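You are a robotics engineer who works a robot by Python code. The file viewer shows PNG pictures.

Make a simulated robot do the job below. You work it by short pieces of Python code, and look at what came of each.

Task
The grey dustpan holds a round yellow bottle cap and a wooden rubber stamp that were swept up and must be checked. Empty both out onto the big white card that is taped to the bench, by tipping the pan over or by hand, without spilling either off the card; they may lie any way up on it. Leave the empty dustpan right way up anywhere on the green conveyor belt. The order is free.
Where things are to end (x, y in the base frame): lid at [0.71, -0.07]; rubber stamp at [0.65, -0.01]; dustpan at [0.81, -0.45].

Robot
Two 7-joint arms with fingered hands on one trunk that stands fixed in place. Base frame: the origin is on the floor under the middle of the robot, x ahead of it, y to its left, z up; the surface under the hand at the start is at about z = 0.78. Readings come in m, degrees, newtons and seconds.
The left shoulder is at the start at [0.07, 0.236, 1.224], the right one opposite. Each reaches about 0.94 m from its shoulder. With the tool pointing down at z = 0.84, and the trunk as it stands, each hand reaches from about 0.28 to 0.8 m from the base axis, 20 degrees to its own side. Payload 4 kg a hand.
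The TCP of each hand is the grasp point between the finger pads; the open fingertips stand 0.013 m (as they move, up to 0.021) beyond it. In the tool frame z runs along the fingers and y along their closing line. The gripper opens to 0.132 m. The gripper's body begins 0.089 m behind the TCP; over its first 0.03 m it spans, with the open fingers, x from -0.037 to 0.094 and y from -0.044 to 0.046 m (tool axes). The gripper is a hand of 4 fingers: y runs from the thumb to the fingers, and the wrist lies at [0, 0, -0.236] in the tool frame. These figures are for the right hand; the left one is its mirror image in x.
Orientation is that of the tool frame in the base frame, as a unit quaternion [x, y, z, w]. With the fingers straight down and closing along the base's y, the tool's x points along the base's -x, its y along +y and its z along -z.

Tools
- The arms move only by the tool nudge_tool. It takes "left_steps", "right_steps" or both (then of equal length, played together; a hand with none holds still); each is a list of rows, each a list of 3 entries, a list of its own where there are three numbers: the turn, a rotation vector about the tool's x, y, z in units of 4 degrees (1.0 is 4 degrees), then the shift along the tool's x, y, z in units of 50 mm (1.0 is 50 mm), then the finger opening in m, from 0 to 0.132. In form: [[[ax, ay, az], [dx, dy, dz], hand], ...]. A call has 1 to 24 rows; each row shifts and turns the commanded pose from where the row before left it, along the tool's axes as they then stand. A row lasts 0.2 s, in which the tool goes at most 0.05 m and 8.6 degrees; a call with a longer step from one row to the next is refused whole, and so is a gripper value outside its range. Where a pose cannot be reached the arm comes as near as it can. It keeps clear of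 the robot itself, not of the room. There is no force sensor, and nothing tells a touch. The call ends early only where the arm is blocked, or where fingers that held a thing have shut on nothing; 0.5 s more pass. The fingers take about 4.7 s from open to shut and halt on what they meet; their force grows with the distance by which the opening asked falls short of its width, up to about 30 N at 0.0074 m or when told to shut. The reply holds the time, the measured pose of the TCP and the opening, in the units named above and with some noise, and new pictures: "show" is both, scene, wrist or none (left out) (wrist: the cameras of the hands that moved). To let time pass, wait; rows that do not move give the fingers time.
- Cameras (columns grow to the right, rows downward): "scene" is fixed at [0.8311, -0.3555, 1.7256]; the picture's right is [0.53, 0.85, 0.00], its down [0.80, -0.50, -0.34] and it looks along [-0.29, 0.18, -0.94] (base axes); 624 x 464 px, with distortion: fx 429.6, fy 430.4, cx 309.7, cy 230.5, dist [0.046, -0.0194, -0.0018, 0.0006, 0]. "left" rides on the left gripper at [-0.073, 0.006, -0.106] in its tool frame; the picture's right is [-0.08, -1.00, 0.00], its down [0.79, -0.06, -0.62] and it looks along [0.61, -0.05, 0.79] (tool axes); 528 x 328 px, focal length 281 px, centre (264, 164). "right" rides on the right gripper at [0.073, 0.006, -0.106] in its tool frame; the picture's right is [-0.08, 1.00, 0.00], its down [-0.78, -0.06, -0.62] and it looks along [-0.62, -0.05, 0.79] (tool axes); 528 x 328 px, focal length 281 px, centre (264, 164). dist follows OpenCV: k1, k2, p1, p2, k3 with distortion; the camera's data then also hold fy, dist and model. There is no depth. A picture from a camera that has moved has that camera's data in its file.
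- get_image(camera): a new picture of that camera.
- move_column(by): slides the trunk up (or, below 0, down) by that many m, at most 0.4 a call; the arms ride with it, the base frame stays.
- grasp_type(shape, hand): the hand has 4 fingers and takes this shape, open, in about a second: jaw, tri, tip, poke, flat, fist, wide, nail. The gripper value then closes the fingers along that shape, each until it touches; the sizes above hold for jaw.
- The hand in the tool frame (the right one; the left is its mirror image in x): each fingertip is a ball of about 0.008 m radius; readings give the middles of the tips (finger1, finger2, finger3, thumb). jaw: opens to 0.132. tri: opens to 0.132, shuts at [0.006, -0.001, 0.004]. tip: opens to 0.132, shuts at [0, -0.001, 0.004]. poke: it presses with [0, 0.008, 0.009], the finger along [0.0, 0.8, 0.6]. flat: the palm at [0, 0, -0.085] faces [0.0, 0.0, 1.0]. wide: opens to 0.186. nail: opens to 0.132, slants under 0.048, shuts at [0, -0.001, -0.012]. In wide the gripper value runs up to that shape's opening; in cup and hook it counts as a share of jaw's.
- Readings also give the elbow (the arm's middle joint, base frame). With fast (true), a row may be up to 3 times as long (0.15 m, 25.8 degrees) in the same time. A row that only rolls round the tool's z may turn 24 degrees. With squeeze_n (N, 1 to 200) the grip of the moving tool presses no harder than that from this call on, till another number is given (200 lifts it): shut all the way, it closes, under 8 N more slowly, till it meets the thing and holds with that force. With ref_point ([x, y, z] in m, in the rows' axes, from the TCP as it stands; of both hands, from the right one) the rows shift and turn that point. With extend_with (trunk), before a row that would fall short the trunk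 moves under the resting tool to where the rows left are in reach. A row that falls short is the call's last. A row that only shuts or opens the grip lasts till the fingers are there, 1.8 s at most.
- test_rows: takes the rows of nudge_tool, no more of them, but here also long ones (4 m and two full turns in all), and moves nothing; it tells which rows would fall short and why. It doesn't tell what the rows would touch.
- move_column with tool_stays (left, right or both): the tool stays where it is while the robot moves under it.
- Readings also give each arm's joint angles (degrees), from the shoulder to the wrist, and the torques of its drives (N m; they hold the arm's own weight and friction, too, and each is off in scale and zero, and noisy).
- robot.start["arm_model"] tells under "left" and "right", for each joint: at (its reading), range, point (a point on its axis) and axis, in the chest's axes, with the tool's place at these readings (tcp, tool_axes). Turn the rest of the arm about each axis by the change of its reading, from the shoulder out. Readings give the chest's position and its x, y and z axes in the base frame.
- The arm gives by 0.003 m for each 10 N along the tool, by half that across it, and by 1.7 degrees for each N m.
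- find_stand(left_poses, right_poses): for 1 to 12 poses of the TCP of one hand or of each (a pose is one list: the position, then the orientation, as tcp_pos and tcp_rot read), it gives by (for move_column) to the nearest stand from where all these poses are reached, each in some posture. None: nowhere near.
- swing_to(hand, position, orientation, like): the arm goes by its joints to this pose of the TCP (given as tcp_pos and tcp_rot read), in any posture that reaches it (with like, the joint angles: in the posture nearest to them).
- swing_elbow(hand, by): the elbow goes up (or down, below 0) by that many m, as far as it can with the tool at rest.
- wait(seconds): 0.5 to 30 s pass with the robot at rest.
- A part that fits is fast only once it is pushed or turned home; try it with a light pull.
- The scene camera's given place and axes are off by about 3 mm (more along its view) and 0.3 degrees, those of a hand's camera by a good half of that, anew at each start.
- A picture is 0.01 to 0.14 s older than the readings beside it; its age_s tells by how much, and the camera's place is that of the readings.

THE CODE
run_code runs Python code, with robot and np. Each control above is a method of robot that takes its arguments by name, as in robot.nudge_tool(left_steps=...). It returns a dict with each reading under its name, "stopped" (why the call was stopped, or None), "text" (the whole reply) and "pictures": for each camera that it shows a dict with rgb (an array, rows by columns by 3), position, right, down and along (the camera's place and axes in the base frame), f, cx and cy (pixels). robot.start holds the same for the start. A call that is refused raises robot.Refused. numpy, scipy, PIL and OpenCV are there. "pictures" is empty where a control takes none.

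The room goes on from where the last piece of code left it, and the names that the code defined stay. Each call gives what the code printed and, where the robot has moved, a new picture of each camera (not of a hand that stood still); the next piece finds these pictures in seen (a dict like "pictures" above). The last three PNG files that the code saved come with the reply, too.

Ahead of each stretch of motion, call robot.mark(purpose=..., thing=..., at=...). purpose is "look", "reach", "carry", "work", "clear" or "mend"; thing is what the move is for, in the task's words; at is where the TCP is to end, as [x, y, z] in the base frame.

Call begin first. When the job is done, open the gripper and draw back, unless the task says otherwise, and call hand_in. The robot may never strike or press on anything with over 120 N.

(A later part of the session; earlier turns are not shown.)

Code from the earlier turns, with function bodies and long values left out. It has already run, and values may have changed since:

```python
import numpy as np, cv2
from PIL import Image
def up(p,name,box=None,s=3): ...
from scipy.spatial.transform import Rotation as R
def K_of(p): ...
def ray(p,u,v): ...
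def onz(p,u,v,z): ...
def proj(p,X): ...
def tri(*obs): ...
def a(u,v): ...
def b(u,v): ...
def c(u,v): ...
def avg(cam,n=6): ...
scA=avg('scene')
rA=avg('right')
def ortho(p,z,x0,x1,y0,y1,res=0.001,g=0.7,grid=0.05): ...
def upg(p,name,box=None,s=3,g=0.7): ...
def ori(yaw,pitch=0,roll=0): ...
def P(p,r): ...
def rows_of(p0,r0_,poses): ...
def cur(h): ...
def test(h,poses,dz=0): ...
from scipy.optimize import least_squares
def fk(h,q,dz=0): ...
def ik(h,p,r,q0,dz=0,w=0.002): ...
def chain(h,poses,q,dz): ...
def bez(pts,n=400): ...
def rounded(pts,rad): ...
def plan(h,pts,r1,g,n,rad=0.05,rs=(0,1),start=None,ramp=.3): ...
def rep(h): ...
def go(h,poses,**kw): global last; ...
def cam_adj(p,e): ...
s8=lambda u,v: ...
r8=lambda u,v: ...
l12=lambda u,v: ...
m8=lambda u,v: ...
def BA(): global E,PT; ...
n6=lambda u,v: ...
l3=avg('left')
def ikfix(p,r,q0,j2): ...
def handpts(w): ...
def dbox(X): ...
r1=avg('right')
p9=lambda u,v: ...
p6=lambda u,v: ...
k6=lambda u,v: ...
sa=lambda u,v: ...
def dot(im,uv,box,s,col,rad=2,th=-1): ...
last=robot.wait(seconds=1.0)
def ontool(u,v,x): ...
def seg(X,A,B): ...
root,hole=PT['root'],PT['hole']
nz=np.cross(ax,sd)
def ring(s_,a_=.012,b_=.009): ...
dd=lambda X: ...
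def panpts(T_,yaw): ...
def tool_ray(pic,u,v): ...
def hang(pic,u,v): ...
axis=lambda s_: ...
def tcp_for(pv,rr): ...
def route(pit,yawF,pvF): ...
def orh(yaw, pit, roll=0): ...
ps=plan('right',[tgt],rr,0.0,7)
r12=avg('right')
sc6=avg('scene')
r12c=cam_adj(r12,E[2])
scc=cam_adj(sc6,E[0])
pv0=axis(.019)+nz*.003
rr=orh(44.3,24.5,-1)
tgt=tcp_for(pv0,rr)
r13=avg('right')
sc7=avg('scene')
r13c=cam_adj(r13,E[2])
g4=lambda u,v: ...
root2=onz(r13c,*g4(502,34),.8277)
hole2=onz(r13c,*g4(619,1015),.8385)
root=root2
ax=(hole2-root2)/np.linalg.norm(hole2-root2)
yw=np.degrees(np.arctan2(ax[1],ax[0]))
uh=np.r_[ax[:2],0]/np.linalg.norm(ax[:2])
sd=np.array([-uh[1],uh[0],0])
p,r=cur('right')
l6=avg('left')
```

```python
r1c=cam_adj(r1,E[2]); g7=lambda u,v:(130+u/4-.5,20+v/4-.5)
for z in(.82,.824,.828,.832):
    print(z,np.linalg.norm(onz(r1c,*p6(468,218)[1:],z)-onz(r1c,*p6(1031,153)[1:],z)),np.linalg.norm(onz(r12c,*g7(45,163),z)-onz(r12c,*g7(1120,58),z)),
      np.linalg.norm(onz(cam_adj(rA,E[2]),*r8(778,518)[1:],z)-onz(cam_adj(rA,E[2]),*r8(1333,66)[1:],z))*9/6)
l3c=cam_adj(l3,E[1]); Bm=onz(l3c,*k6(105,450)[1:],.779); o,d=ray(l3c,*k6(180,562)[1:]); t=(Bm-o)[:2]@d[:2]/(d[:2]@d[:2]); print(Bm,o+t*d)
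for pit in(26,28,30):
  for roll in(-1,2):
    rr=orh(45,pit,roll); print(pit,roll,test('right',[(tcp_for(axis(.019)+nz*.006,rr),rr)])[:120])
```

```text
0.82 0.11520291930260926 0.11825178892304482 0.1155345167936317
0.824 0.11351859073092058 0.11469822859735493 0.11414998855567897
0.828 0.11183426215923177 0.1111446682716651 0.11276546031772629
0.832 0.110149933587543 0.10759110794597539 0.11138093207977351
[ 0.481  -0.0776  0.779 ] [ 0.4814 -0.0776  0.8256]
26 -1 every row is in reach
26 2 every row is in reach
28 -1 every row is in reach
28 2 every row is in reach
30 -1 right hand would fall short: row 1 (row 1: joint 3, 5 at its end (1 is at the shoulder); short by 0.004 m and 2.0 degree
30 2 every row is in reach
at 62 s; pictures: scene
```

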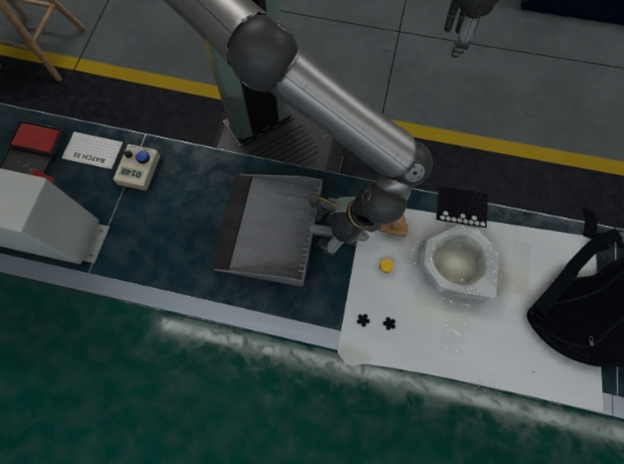

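```python
rr=orh(46,29,0); pv0=root+uh*.020; pv0[2]=.8248
tgt=tcp_for(pv0,rr); p,r=cur('right'); print(tgt,tgt+rr.apply([.023,.017,.0047]))
robot.mark(purpose='mend',thing='grey dustpan',at=tgt.tolist())
ps=plan('right',[p+(tgt-p)*.1+[0,0,.008],tgt+[0,0,.005],tgt],rr,.034,7,rad=.005,rs=(0,.45))
go('right',ps+[(ps[-1][0],rr,0.0)])
r14=avg('right'); upg(r14,'g10.png',(130,60,430,328),4,.6)
```

```text
[ 0.5674 -0.1631  0.8281] [ 0.5396 -0.1674  0.8352]
right t 66.1 stopped None [ 0.5655 -0.1652  0.8259] z [-0.3223 -0.3261 -0.8887] y [-0.7162  0.6979  0.0037] w 0.0184 
 q [95.3, -8.2, -145.7, 49.1, -79.3, 44.4, 1.7] 
 tq [23.39, 0.7, 3.33, -4.59, 0.08, -0.25, 0.21] 
 tips [[0.0226, 0.0105, 0.0046], [-0.0001, 0.0122, 0.0047], [-0.0233, 0.0125, 0.0036], [0.0004, -0.022, 0.0029]]
at 66 s; pictures: scene, right, g10.png
```

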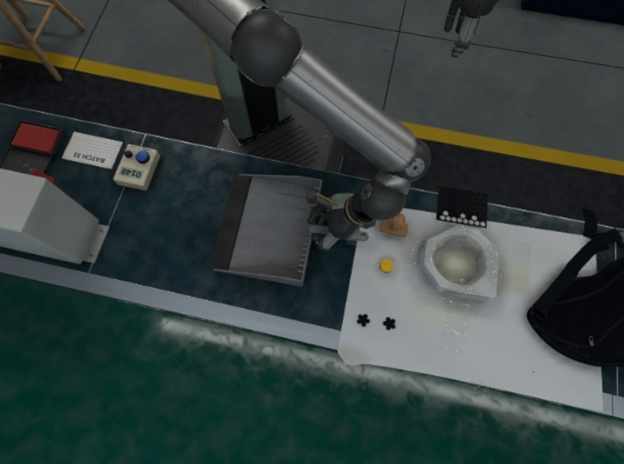

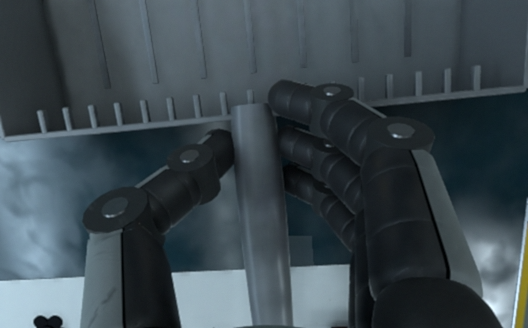

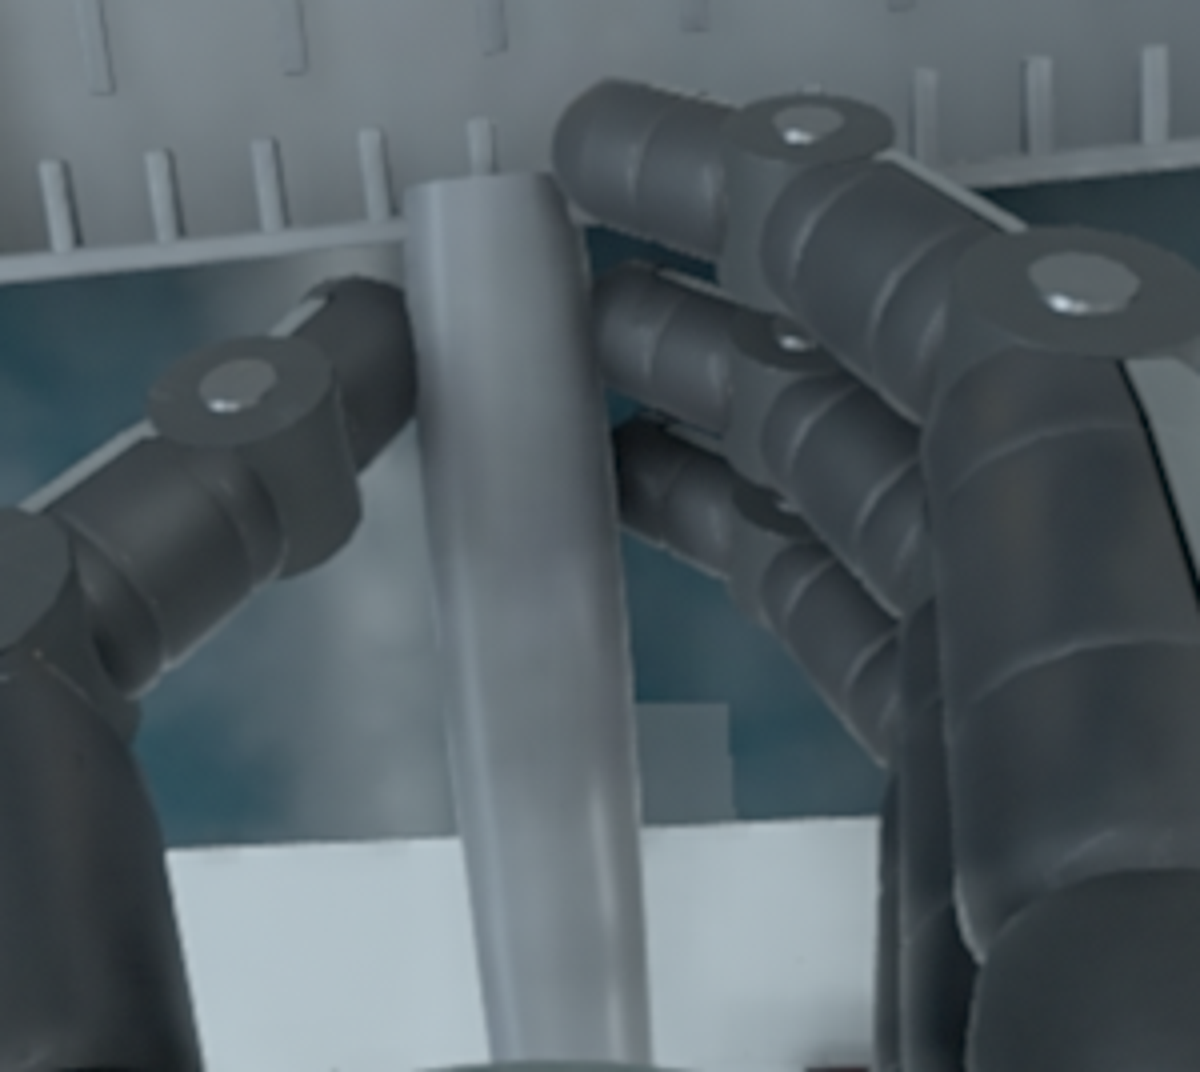

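```python
p,r=cur('right'); Pg2,Rg2=p.copy(),r; root_g=root.copy(); uh_g=uh.copy()
robot.mark(purpose='carry',thing='grey dustpan',at=[.735,-.465,.826])
W=[p-.013*uh+[0,0,.045],p-.042*uh+[0,0,.098],p-.048*uh+[0,-.004,.135]]
go('right',plan('right',W,orh(46,30,0),0.0,12,rad=.03))
r15=avg('right'); upg(r15,'g11.png',(130,60,430,328),4,.6)
sc8=avg('scene'); upg(sc8,'s8.png',(200,150,380,290),8)
l7=avg('left'); upg(l7,'g12.png',(390,130,528,328),5,.6)
```

```text
right t 68.8 stopped None [ 0.5318 -0.2022  0.9617] z [-0.3426 -0.3556 -0.8696] y [-0.7197  0.6943 -0.0003] w 0.0114 
 q [117.9, -1.1, -146.3, 75.3, -78.5, 50.5, 6.1] 
 tq [22.71, 2.07, 3.05, -4.74, -1.27, 0.0, 0.16] 
 tips [[0.023, -0.0076, -0.0016], [0.0005, 0.0179, 0.0069], [-0.0227, 0.0023, 0.0021], [0.0002, -0.0154, 0.0008]]
at 69 s; pictures: scene, right, g11.png, s8.png, g12.png
```

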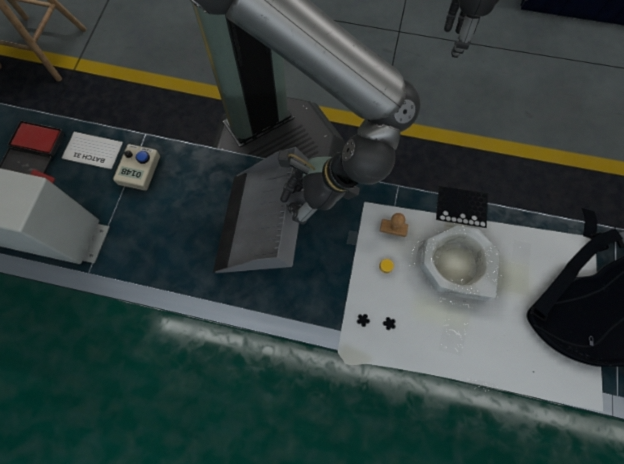

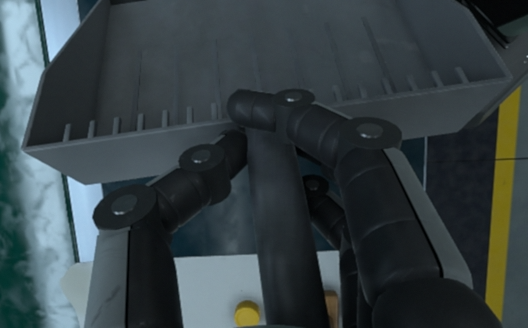

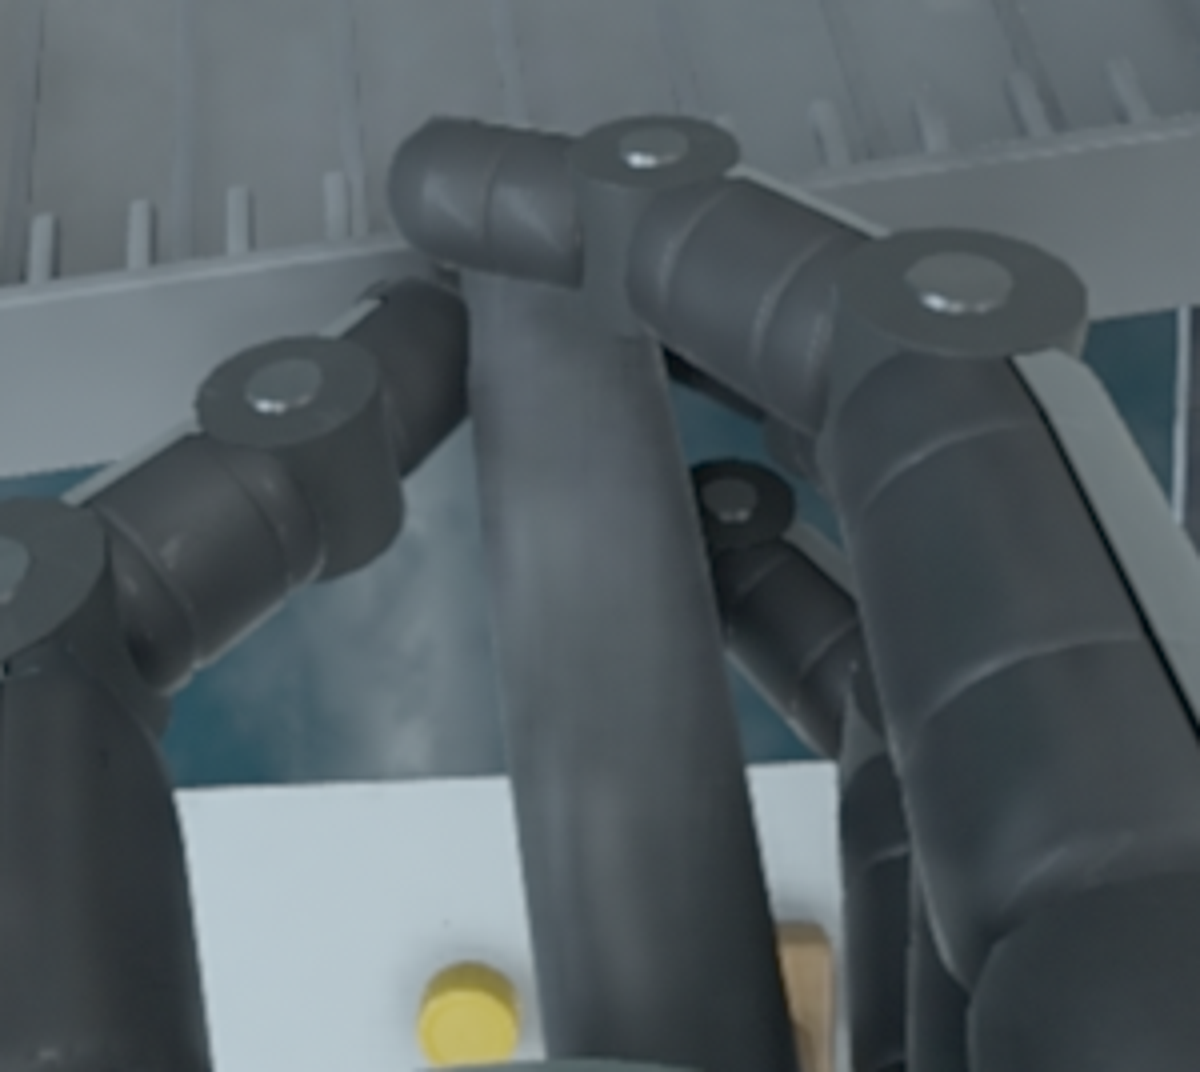

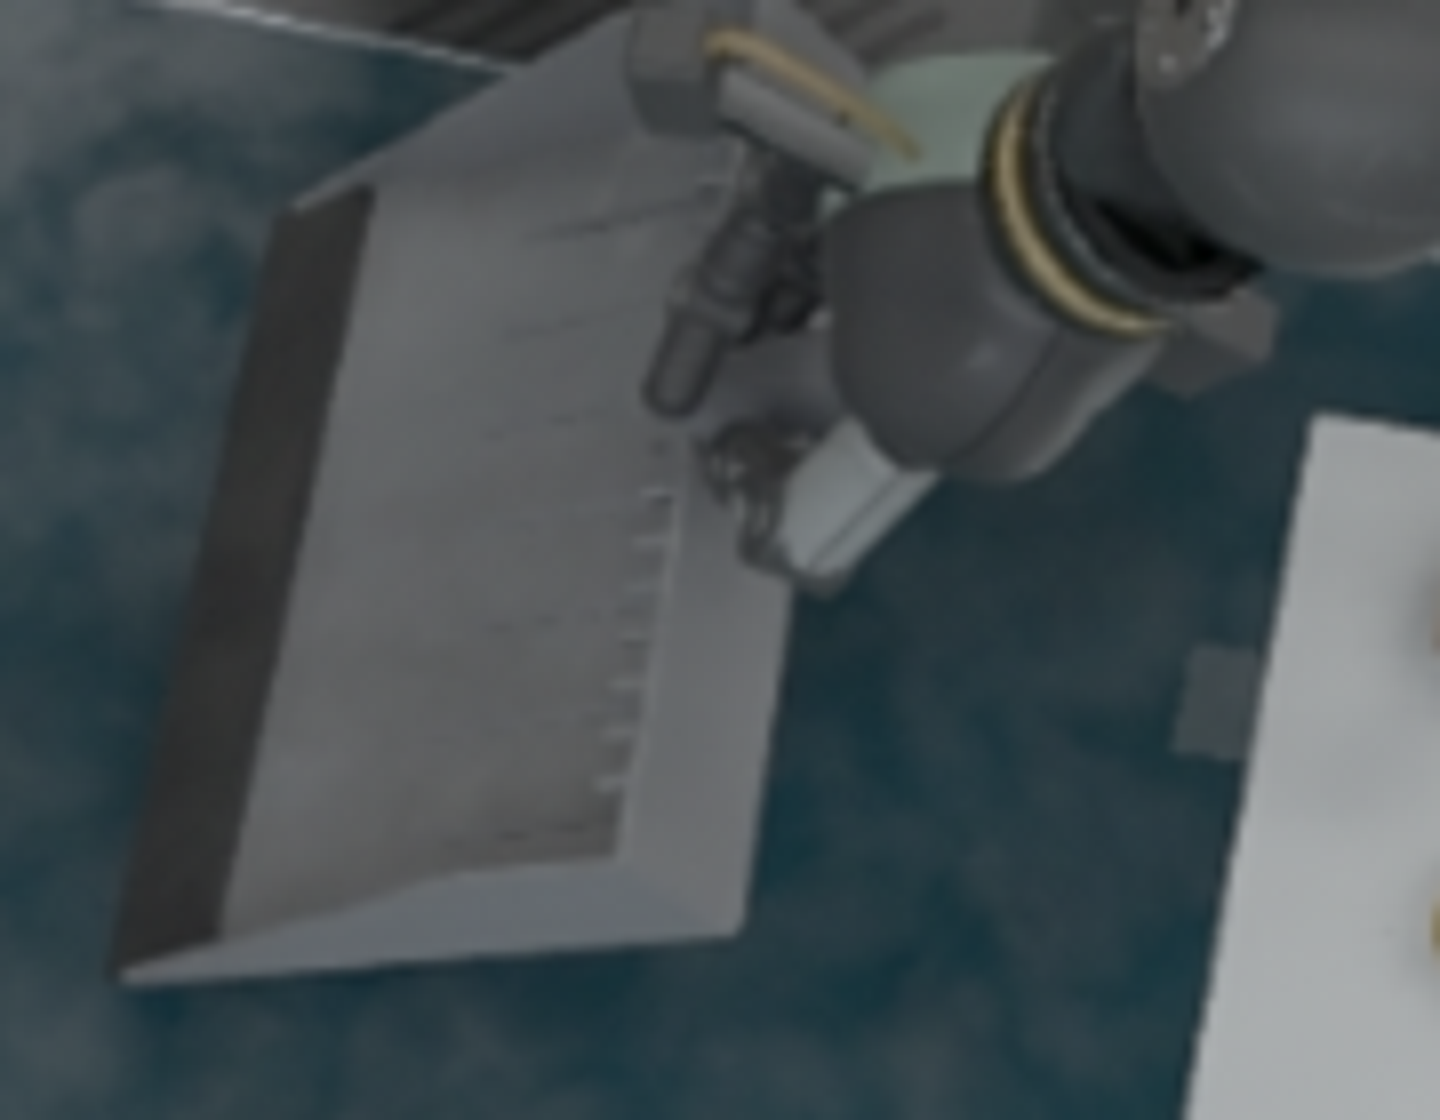

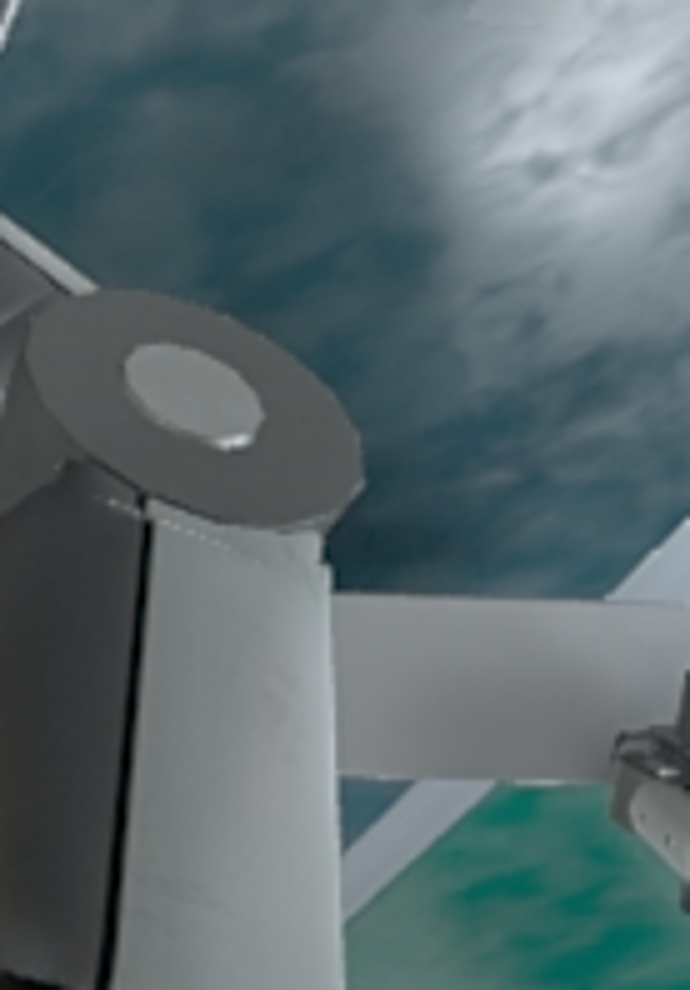

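```python
scc=cam_adj(sc7,E[0])
M={k:onz(scc,*s8(u,v)[1:],z) for k,(u,v,z) in dict(lipn=(195,120,.779),bn=(338,138,.783),bf=(155,872,.785),tf=(33,876,.783),tn=(232,117,.783),ft=(747,960,.826),fb=(748,1007,.779),nt=(895,157,.826)).items()}
M['nb']=M['nt']*[1,1,0]+[0,0,.779]; M['lipf']=M['tf']+(M['lipn']-M['tn'])
print(M)
piv_g=Pg2+Rg2.apply([0,-.005,.004])
def fitpan(obs,x0=None):
    def f(x):
        Rr=R.from_rotvec(x[:3]); return np.concatenate([(proj(pc,Rr.apply(M[k]-piv_g)+x[3:])[0]-[u,v])/w for pc,k,u,v,w in obs])
    p,r=cur('right')
    s=least_squares(f,x0 if x0 is not None else np.r_[0,0,0,p]); print('rms',np.sqrt(np.mean(s.fun**2)))
    Rr=R.from_rotvec(s.x[:3]); W={k:Rr.apply(v-piv_g)+s.x[3:] for k,v in M.items()}
    print('tilt',np.degrees(np.arcsin(Rr.apply(uh_g)[2])),'roll',np.degrees(np.arcsin(Rr.apply(np.cross([0,0,1],uh_g))[2])),'pivot in tool',r.inv().apply(s.x[3:]-p),'handle in tool',r.inv().apply(Rr.apply(uh_g+[0,0,.093])))
    for k in('lipn','lipf','nb','fb'): print(k,W[k])
    return Rr,s.x[3:]
t8=lambda u,v:(200+u/8-.5,150+v/8-.5); r15c=cam_adj(r15,E[2])
obs=[(scc,k,*t8(*uv),.5) for k,uv in dict(lipn=(277,207),bn=(376,184),bf=(218,938),tf=(120,973),tn=(295,207),ft=(622,857),fb=(744,933)).items()]+[(r15c,k,*uv,3) for k,uv in dict(ft=(23,149),fb=(83,184),nt=(520,79),nb=(460,130)).items()]
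Rp,Pp=fitpan(obs)
```

```text
{'lipn': array([ 0.3254, -0.2553,  0.779 ]), 'bn': array([ 0.3558, -0.2218,  0.783 ]), 'bf': array([ 0.529 , -0.3787,  0.785 ]), 'tf': array([ 0.5111, -0.4083,  0.783 ]), 'tn': array([ 0.3326, -0.2457,  0.783 ]), 'ft': array([ 0.6474, -0.2555,  0.826 ]), 'fb': array([ 0.6492, -0.2571,  0.779 ]), 'nt': array([ 0.4685, -0.0941,  0.826 ]), 'nb': array([ 0.4685, -0.0941,  0.779 ]), 'lipf': array([ 0.5039, -0.4179,  0.779 ])}
rms 1.103616537409727
tilt 33.61856123483897 roll -1.9565595036279135 pivot in tool [ 0.0009 -0.0004  0.0065] handle in tool [-0.3644  0.0776 -0.9326]
lipn [ 0.3357 -0.259   0.7905]
lipf [ 0.522  -0.4124  0.7998]
nb [ 0.444  -0.1158  0.9097]
fb [ 0.6324 -0.2695  0.9197]
at 69 s; pictures: none, as the robot has not moved
```

```python
from scipy.interpolate import PchipInterpolator
def setrel(Rp,Pp):
    global Rrel,Prel
    p,r=cur('right'); Rrel=Rp.inv()*r; Prel=r.inv().apply(Pp-p)
setrel(Rp,Pp); yaw_g=np.degrees(np.arctan2(uh_g[1],uh_g[0]))
def panR(yaw,tilt,roll=0): return R.from_euler('ZYX',[yaw,-tilt,roll],degrees=True)*R.from_euler('z',-yaw_g,degrees=True)
def hand_for(pv,yaw,tilt,roll=0):
    rr=panR(yaw,tilt,roll)*Rrel; return np.array(pv)-rr.apply(Prel),rr
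y0,t0,ro0=(Rp*R.from_euler('z',yaw_g,degrees=True)).as_euler('ZYX',degrees=True); t0=-t0; print(y0,t0,ro0)
def carry(yawF,pvF,n=24):
    Kf=np.array([[*Pp,y0,t0,ro0],[.55,-.265,.99,72,29,0],[.595,-.335,.985,103,19,0],[.665,-.415,.935,(103+yawF)/2+3,6,0],[*pvF,.865,yawF,0,0]])
    f=PchipInterpolator([0,.22,.47,.73,1],Kf); t=(np.arange(n)+.5)/n; v=np.minimum(1,np.minimum(t,1-t)/.2); u=np.cumsum(v)/v.sum()
    return f(u),[(*hand_for(k[:3],*k[3:]),0.0) for k in f(u)]
for yawF,pvF in((176,[.727,-.468]),(170,[.735,-.468]),(160,[.752,-.466]),(150,[.765,-.46])):
    Ks,ps=carry(yawF,pvF); rows=rows_of(*cur('right'),ps)
    W=np.array([[panR(*k[3:]).apply(v-piv_g)+k[:3] for v in M.values()] for k in Ks])
    print(yawF,robot.test_rows(right_steps=rows)['text'].split('\n')[0][:200],'| max turn',max(np.linalg.norm(x[0]) for x in rows)*4,'min z',W[:,:,2].min(1)[[0,3,6,12,23]],'box',dbox(W.reshape(-1,3)),'d',dd(W[-1]).min(),dd(W[-1]).max())
    print('   ',test('right',[q[:2] for q in ps[1::2]]+[hand_for([*pvF,.82],yawF,0)])[:150])
```

```text
51.46617588193576 33.618561234838964 -2.3497408497766235
176 right hand would fall short: row 6, 7 (row 6: joint 3, 5 at its end (1 is at the shoulder); short by 0.009 m and 3.0 degrees; another posture of the arm reaches the last pose; with extend_with the rob | max turn 8.7661584730431 min z [0.7921 0.8158 0.8437 0.8759 0.8217] box 0.18064773144575663 d 0.016032184553178747 0.3374223004716497
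    right hand would fall short: row 3, 4 (row 3: joint 3, 5 at its end (1 is at the shoulder); short by 0.009 m and 3.0 degrees; another posture of the a
170 right hand would fall short: row 6 (row 6: joint 3, 5 at its end (1 is at the shoulder); short by 0.009 m and 3.0 degrees; another posture of the arm reaches the last pose; with extend_with the robot  | max turn 8.157125522360065 min z [0.7921 0.8158 0.8437 0.8759 0.8217] box 0.18084096767227587 d 0.03215841628663572 0.3476541994341723
    right hand would fall short: row 3, 4 (row 3: joint 3, 5 at its end (1 is at the shoulder); short by 0.009 m and 3.0 degrees; another posture of the a
160 right hand would fall short: row 6 (row 6: joint 3, 5 at its end (1 is at the shoulder); short by 0.009 m and 3.0 degrees; another posture of the arm reaches the last pose; with extend_with the robot  | max turn 7.165018444515405 min z [0.7921 0.8158 0.8437 0.8759 0.8217] box 0.18120936602406387 d 0.06165609747517865 0.3596956411066874
    right hand would fall short: row 3, 4 (row 3: joint 3, 5 at its end (1 is at the shoulder); short by 0.009 m and 3.0 degrees; another posture of the a
150 right hand would fall short: row 6 (row 6: joint 3, 5 at its end (1 is at the shoulder); short by 0.009 m and 3.0 degrees; another posture of the arm reaches the last pose; with extend_with the robot  | max turn 7.17598858265666 min z [0.7921 0.8158 0.8437 0.8759 0.8217] box 0.18165457555499656 d 0.08675921835387783 0.3582867417514015
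    right hand would fall short: row 3, 4 (row 3: joint 3, 5 at its end (1 is at the shoulder); short by 0.009 m and 3.0 degrees; another posture of the a
at 69 s; pictures: scene
```

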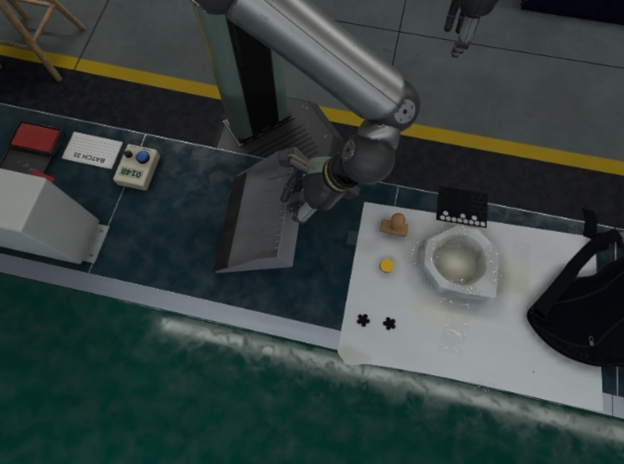

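```python
def carry(yawF,pvF,n=24):
    Kf=np.array([[*Pp,y0,t0,ro0],[.54,-.275,.995,76,32,-1],[.585,-.35,.99,107,22,0],[.66,-.42,.94,140,8,0],[*pvF,.86,yawF,0,0]])
    f=PchipInterpolator([0,.21,.47,.74,1],Kf); t=(np.arange(n)+.5)/n; v=np.minimum(1,np.minimum(t,1-t)/.2); u=np.cumsum(v)/v.sum()
    return f(u),[(*hand_for(k[:3],*k[3:]),0.0) for k in f(u)]
yawF,pvF=175,[.728,-.468]
Ks,ps=carry(yawF,pvF)
robot.mark(purpose='carry',thing='grey dustpan',at=hand_for([*pvF,.823],yawF,0)[0].tolist())
go('right',ps); print(last['right_elbow'])
r16=avg('right'); sc9=avg('scene'); upg(sc9,'s9.png',(170,300,370,464),7); upg(r16,'g13.png',None,3)
```

```text
right t 74.3 stopped None [ 0.7217 -0.4686  0.861 ] z [ 0.8797 -0.1409 -0.4542] y [-0.1606 -0.987  -0.0049] w 0.0092 
 q [96.5, 58.2, -143.8, 89.0, 12.4, -32.8, -154.7] 
 tq [18.34, -1.18, 9.01, -2.1, 2.52, -0.72, 0.12] 
 tips [[0.023, -0.0076, -0.0016], [-0.0003, 0.0169, 0.0072], [-0.0239, 0.0049, 0.0044], [-0.0002, -0.0153, 0.0014]]
[0.2704, -0.5206, 1.2222]
at 74 s; pictures: scene, right, s9.png, g13.png
```

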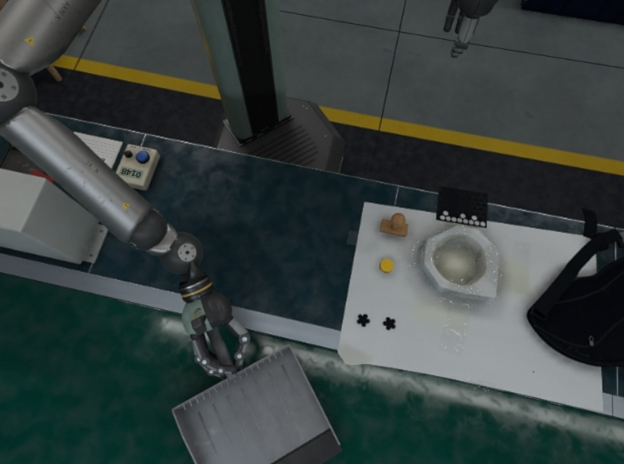

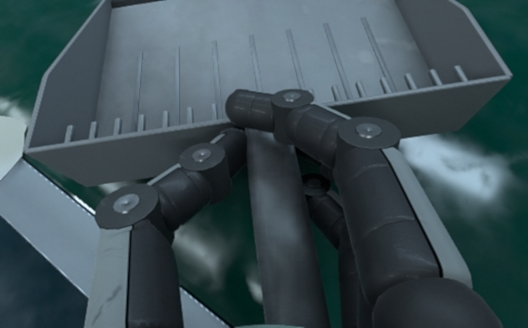

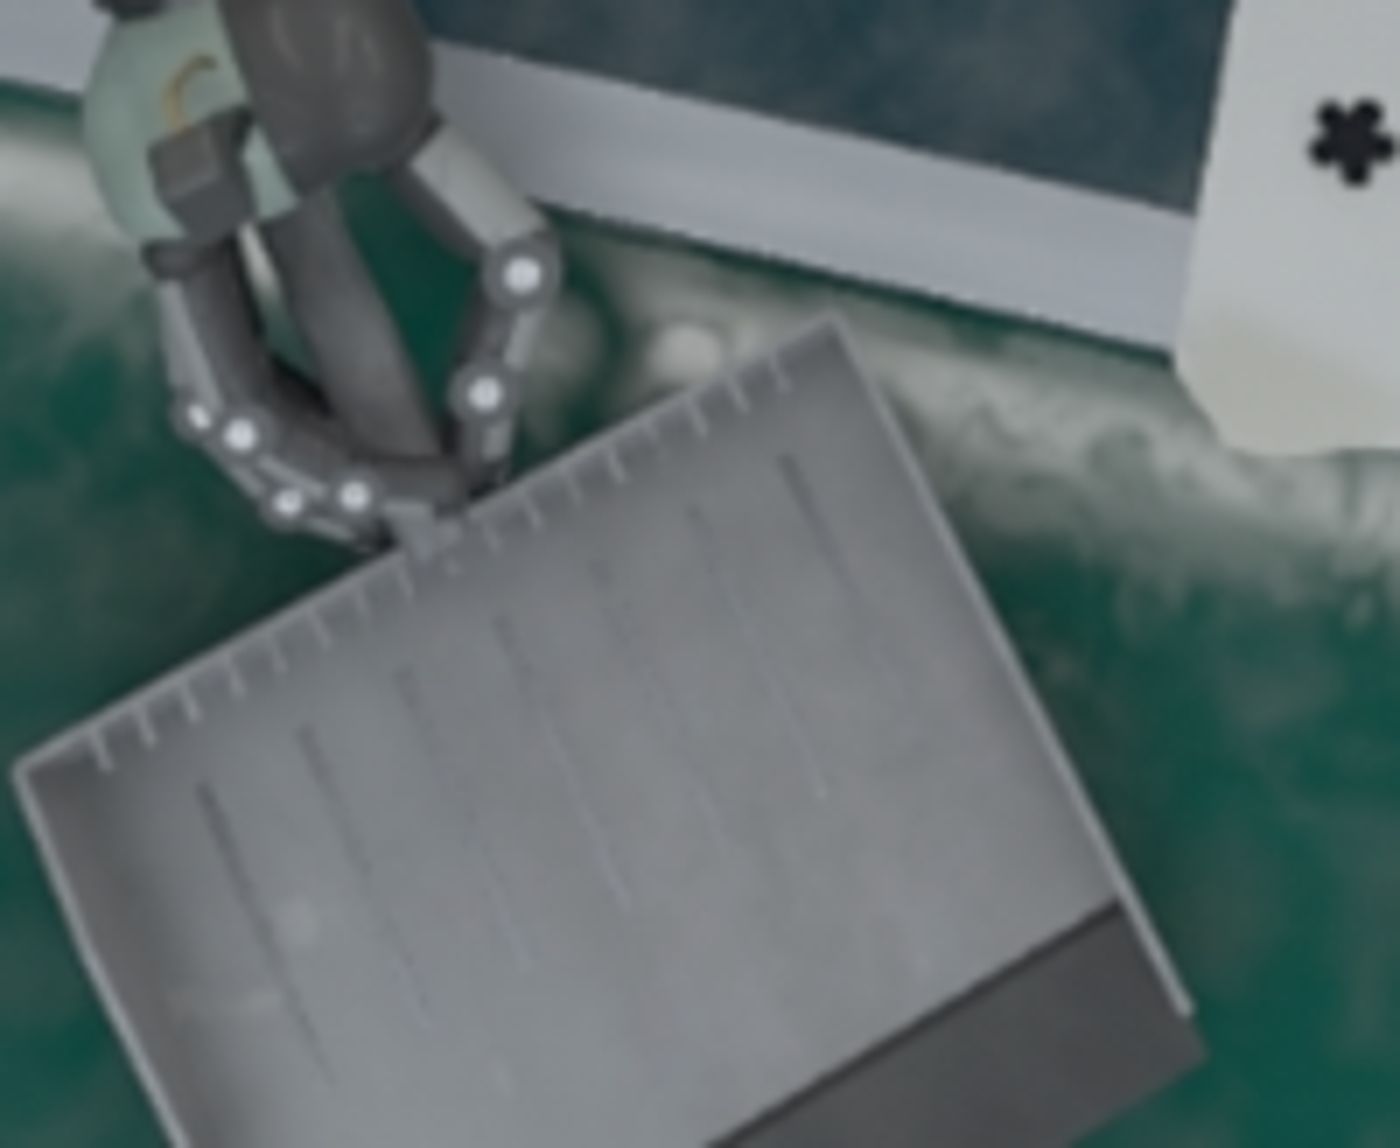

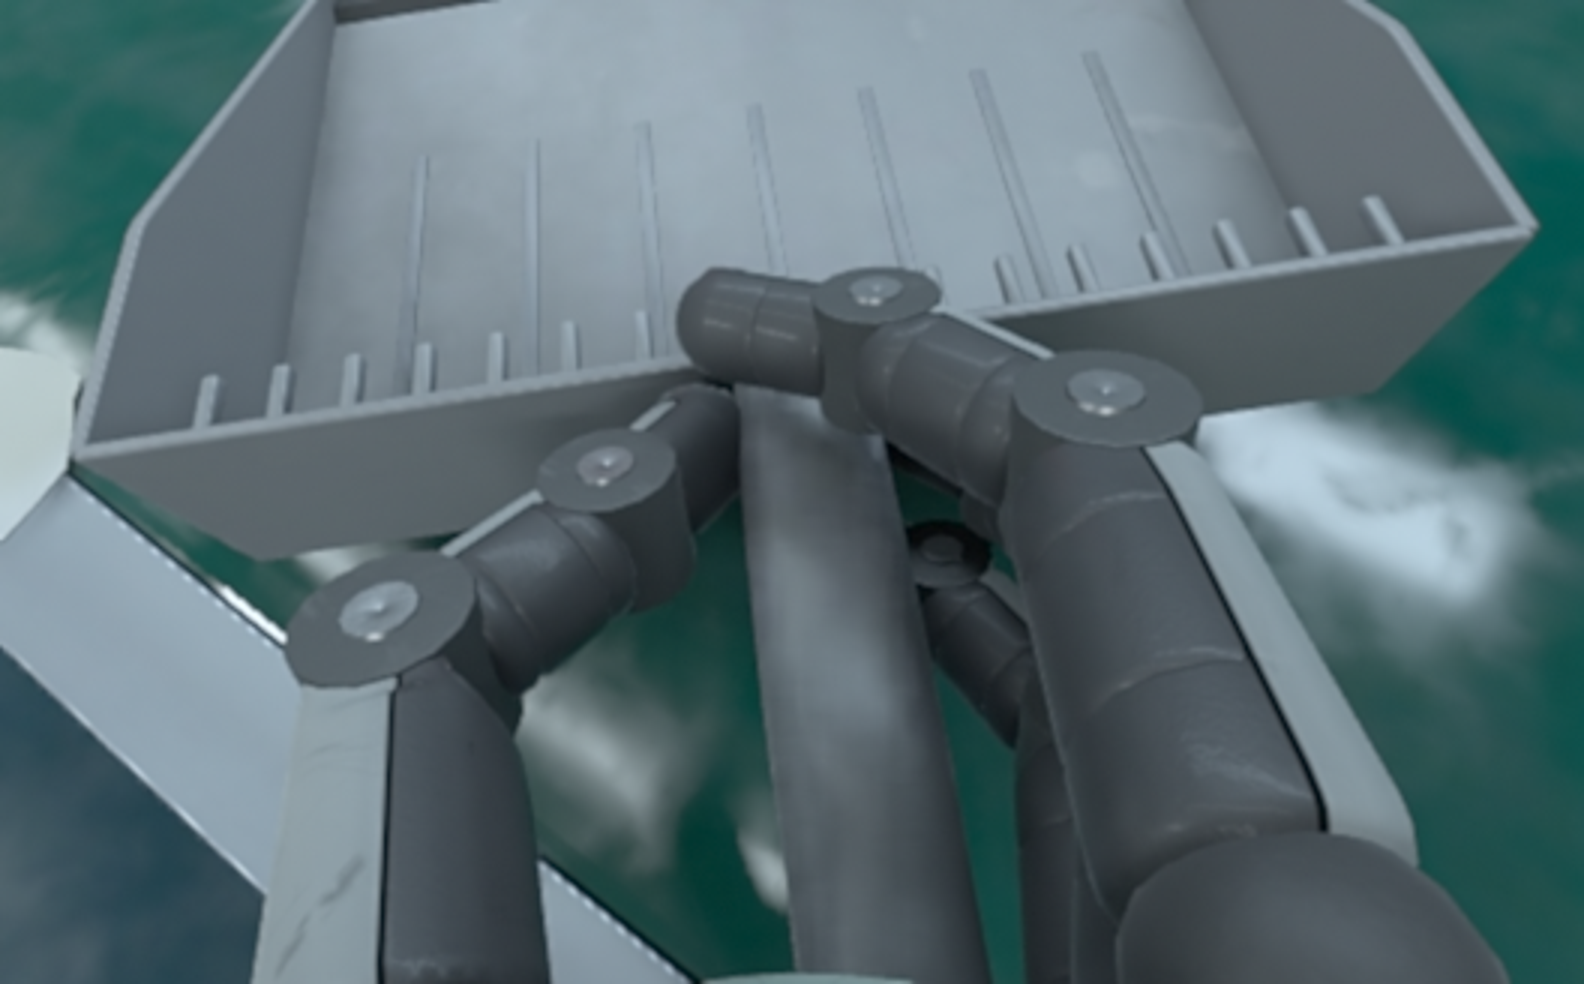

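```python
r16c=cam_adj(r16,E[2]); t7=lambda u,v:(170+u/7-.5,300+v/7-.5)
obs=[(scc,k,*t7(*uv),.5) for k,uv in dict(bf=(1118,895),tf=(1190,1015),lipf=(1210,1055),ft=(833,315),nt=(14,768)).items()]+[(r16c,k,uv[0]/3-.5,uv[1]/3-.5,2) for k,uv in dict(ft=(77,458),fb=(259,560),nt=(1533,229),nb=(1376,392),bf=(335,23)).items()]
Rp,Pp=fitpan(obs,np.r_[panR(175,0).as_rotvec(),.728,-.468,.86])
W=np.array([Rp.apply(v-piv_g)+Pp for v in M.values()]); print(dd(W),W[[0,6,8,9]].mean(0))
def hp(im): 
    g=im[:,:,0].astype('float32')-im[:,:,1].astype('float32'); return cv2.GaussianBlur(g,(0,0),2)-cv2.GaussianBlur(g,(0,0),10)
rAc=cam_adj(rA,E[2]); scAc=cam_adj(scA,E[0])
for reg in((.82,.90,-.60,-.52),(.44,.52,-.76,-.68)):
  print([ (z,round(float(np.corrcoef(hp(ortho(rAc,z,*reg,grid=0)).ravel(),hp(ortho(scAc,z,*reg,grid=0)).ravel())[0,1]),2)) for z in(.765,.77,.774,.776,.778,.78,.782,.785,.79)])
for pc,uvs in((r16c,[(75/3,478/3),(690/3,975/3)]),(rAc,[(316/3,0),(1033/3,548/3)]),(scc,[t7(0,75),t7(1168,352)])):
    print([dd(onz(pc,u-.5,v-.5,.779)).round(4) for u,v in uvs])
```

```text
rms 1.509157720288154
tilt 0.10075928368413392 roll 0.9409125669874933 pivot in tool [ 0.0007 -0.0029  0.0088] handle in tool [-0.3677  0.0843 -0.9308]
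lipn [ 0.9478 -0.6043  0.8158]
lipf [ 0.9639 -0.3634  0.8119]
nb [ 0.7325 -0.5927  0.8163]
fb [ 0.7476 -0.3498  0.8123]
[0.3397 0.3054 0.1527 0.174  0.3314 0.0198 0.0186 0.1777 0.1781 0.1824] [ 0.848  -0.4776  0.8141]
[(0.765, -0.18), (0.77, 0.06), (0.774, 0.2), (0.776, 0.24), (0.778, 0.26), (0.78, 0.25), (0.782, 0.23), (0.785, 0.19), (0.79, 0.13)]
[(0.765, -0.12), (0.77, -0.09), (0.774, -0.07), (0.776, -0.07), (0.778, -0.07), (0.78, -0.07), (0.782, -0.08), (0.785, -0.09), (0.79, -0.08)]
[np.float64(0.0057), np.float64(0.0032)]
[np.float64(-0.0037), np.float64(0.0022)]
[np.float64(-0.0014), np.float64(0.0026)]
at 74 s; pictures: none, as the robot has not moved
```

```python
p,r=cur('right'); tgt=p+[0,0,-.0355]
robot.mark(purpose='carry',thing='grey dustpan',at=tgt.tolist())
go('right',plan('right',[tgt],r,0.0,6,ramp=.45)); print(last['right_elbow'])
r17=avg('right'); upg(r17,'g14.png',None,3)
```

```text
right t 76.6 stopped None [ 0.7244 -0.4664  0.8275] z [ 0.881  -0.1397 -0.4521] y [-0.1619 -0.9867 -0.0106] w 0.0092 
 q [83.2, 58.9, -130.5, 84.4, 14.2, -31.6, -160.6] 
 tq [18.4, 1.7, 9.21, -1.6, 2.44, -0.7, 0.2] 
 tips [[0.023, -0.0076, -0.0016], [-0.0003, 0.0169, 0.0072], [-0.0239, 0.0049, 0.0044], [-0.0002, -0.0153, 0.0014]]
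[0.2645, -0.5221, 1.1819]
at 77 s; pictures: scene, right, g14.png
```

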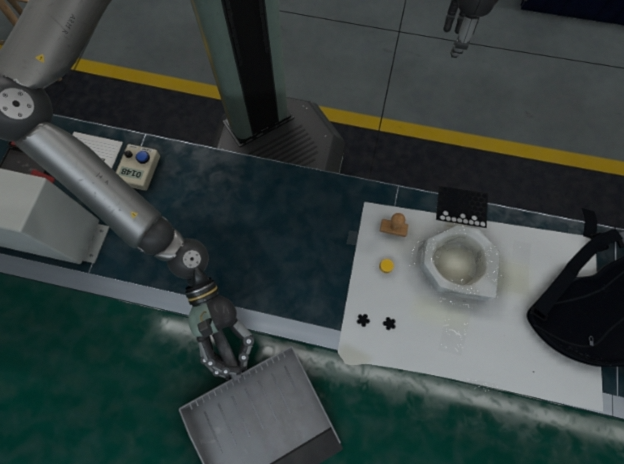

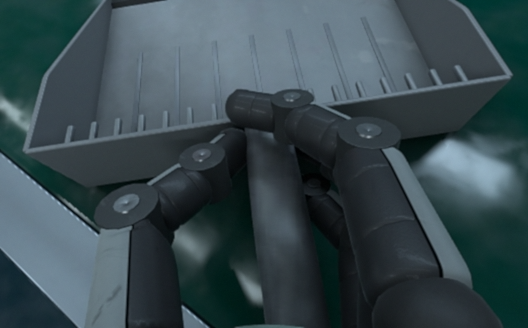

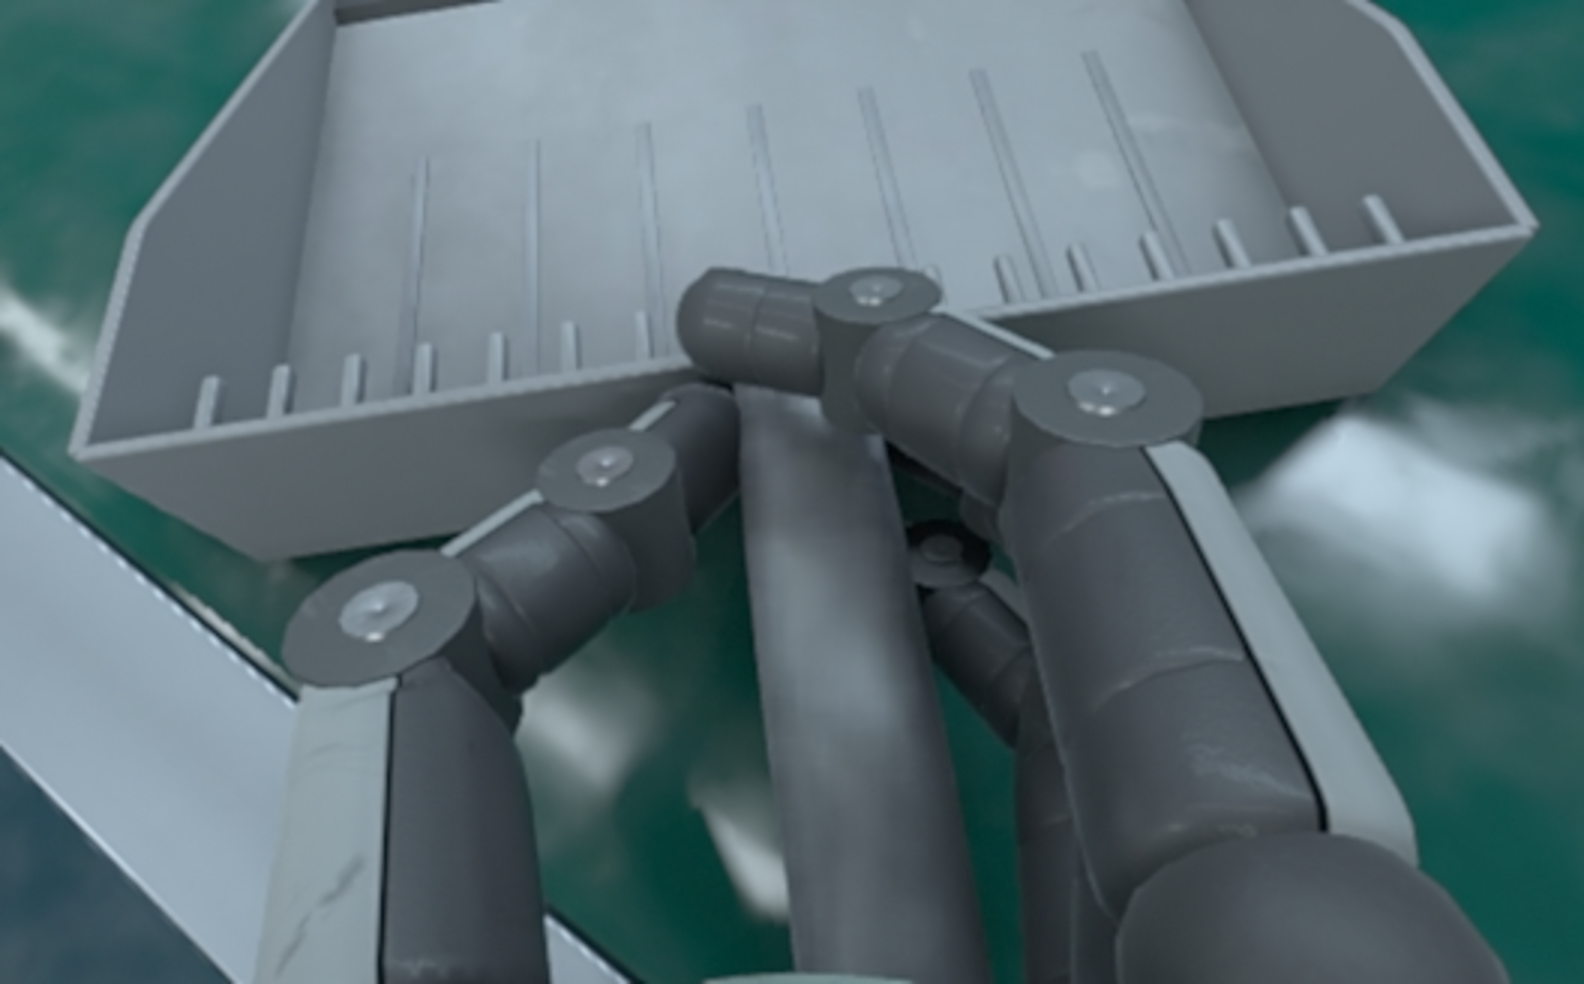

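```python
p,r=cur('right'); tgt=p+[0,0,-.004]
robot.mark(purpose='carry',thing='grey dustpan',at=tgt.tolist())
go('right',plan('right',[tgt],r,0.0,2))
r18=avg('right'); Image.fromarray(np.clip(128+4*(r18['rgb']-r17['rgb']),0,255).astype('uint8')).resize((1056,656)).save('d.png')
```

```text
right t 77.2 stopped None [ 0.7249 -0.4671  0.8245] z [ 0.8813 -0.1453 -0.4496] y [-0.1674 -0.9858 -0.0096] w 0.0092 
 q [82.8, 58.5, -130.5, 83.9, 14.7, -31.6, -160.6] 
 tq [16.12, 0.92, 7.66, -0.53, 1.89, -0.17, 0.13] 
 tips [[0.023, -0.0076, -0.0016], [-0.0003, 0.0169, 0.0072], [-0.0239, 0.0049, 0.0044], [-0.0002, -0.0153, 0.0014]]
at 77 s; pictures: scene, d.png
```

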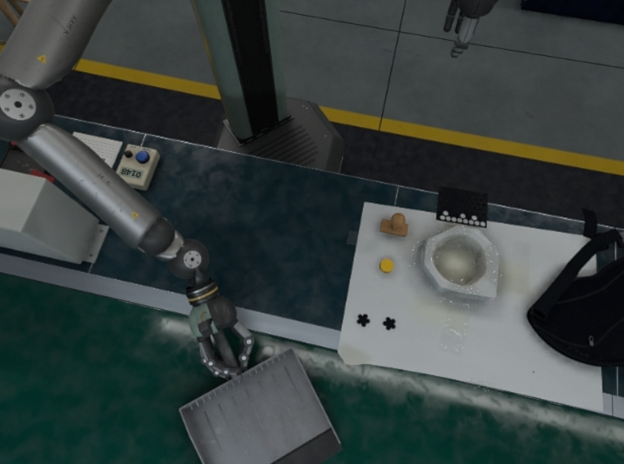

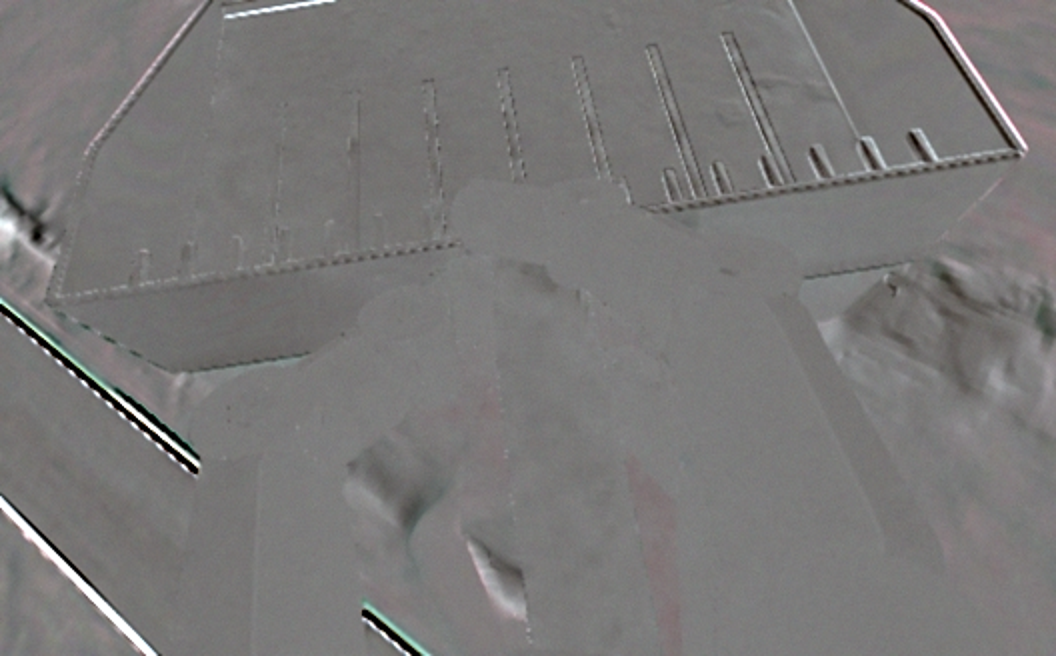

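```python
p,r=cur('right'); tgt=[.62,-.45,1.0]
robot.mark(purpose='clear',thing='grey dustpan',at=tgt)
go('right',[(p,r,.06),(p,r,.06)])
if min(abs(t[1]) for t in last['right_fingertips'])>.028:
    p,r=cur('right')
    go('right',plan('right',[p+[-.012,.002,.085],tgt],orh(165,45,0),.08,12,rad=.05))
```

```text
right t 80.4 stopped None [ 0.7237 -0.4659  0.8232] z [ 0.8805 -0.1424 -0.4521] y [-0.1646 -0.9863 -0.01  ] w 0.061 
 q [82.8, 58.5, -130.4, 83.8, 14.3, -31.5, -160.4] 
 tq [16.21, 1.84, 7.66, -1.68, 1.68, -0.6, 0.16] 
 tips [[0.0228, 0.0365, 0.0057], [-0.0009, 0.0379, 0.0046], [-0.0226, 0.0383, 0.005], [0.0004, -0.0413, 0.0038]]
right t 83.1 stopped None [ 0.6204 -0.4512  0.9991] z [ 0.6836 -0.1856 -0.7059] y [-0.2574 -0.9663  0.0048] w 0.0809 
 q [114.7, 76.1, -116.9, 114.0, -54.4, -30.6, -135.9] 
 tq [13.08, -5.67, 10.14, -0.92, 0.99, -0.52, 0.12] 
 tips [[0.0225, 0.0483, 0.0055], [-0.0002, 0.0477, 0.0055], [-0.0231, 0.0477, 0.0057], [0.001, -0.0499, 0.0041]]
at 83 s; pictures: scene, right
```

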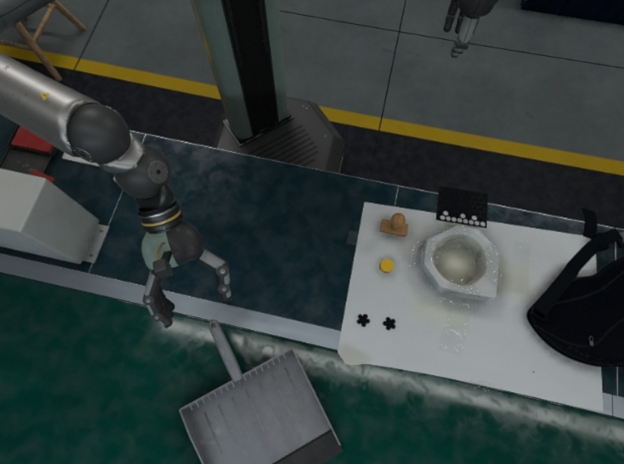

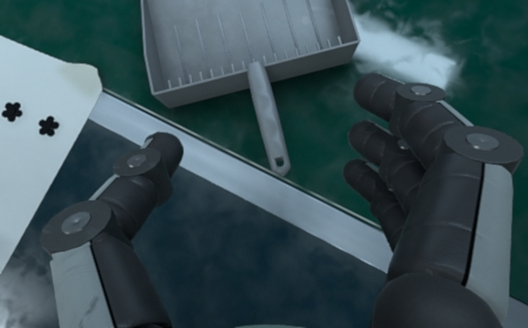

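```python
scF=avg('scene'); rF=avg('right'); scc=cam_adj(scF,E[0]); rFc=cam_adj(rF,E[2])
print('cap',onz(scc,386.3,265.2,.791),'stamp',onz(scc,397.8,219.7,.841))
ft=tri((scc,292,350.5),(rFc,152,94))[0]; nt=tri((scc,179.5,409.5),(rFc,359,42))[0]; he=tri((scc,212.5,321),(rFc,283,175))[0]; lf=onz(scc,341,445,.779)
print(ft,nt,he,lf,dd([ft,nt,he,lf]),'pan centre',(nt+lf)/2)
Image.fromarray(np.hstack([scF['rgb'],np.clip(128+2*(scF['rgb']-scA['rgb']),0,255)]).astype('uint8')).save('f.png')
```

```text
cap [ 0.7117 -0.0758  0.791 ] stamp [ 0.6474 -0.0093  0.841 ]
[ 0.7581 -0.3495  0.816 ] [ 0.7359 -0.5934  0.8194] [ 0.6184 -0.4625  0.8082] [ 0.9599 -0.3615  0.779 ] [0.0258 0.181  0.0055 0.1781] pan centre [ 0.8479 -0.4775  0.7992]
at 83 s; pictures: f.png
```

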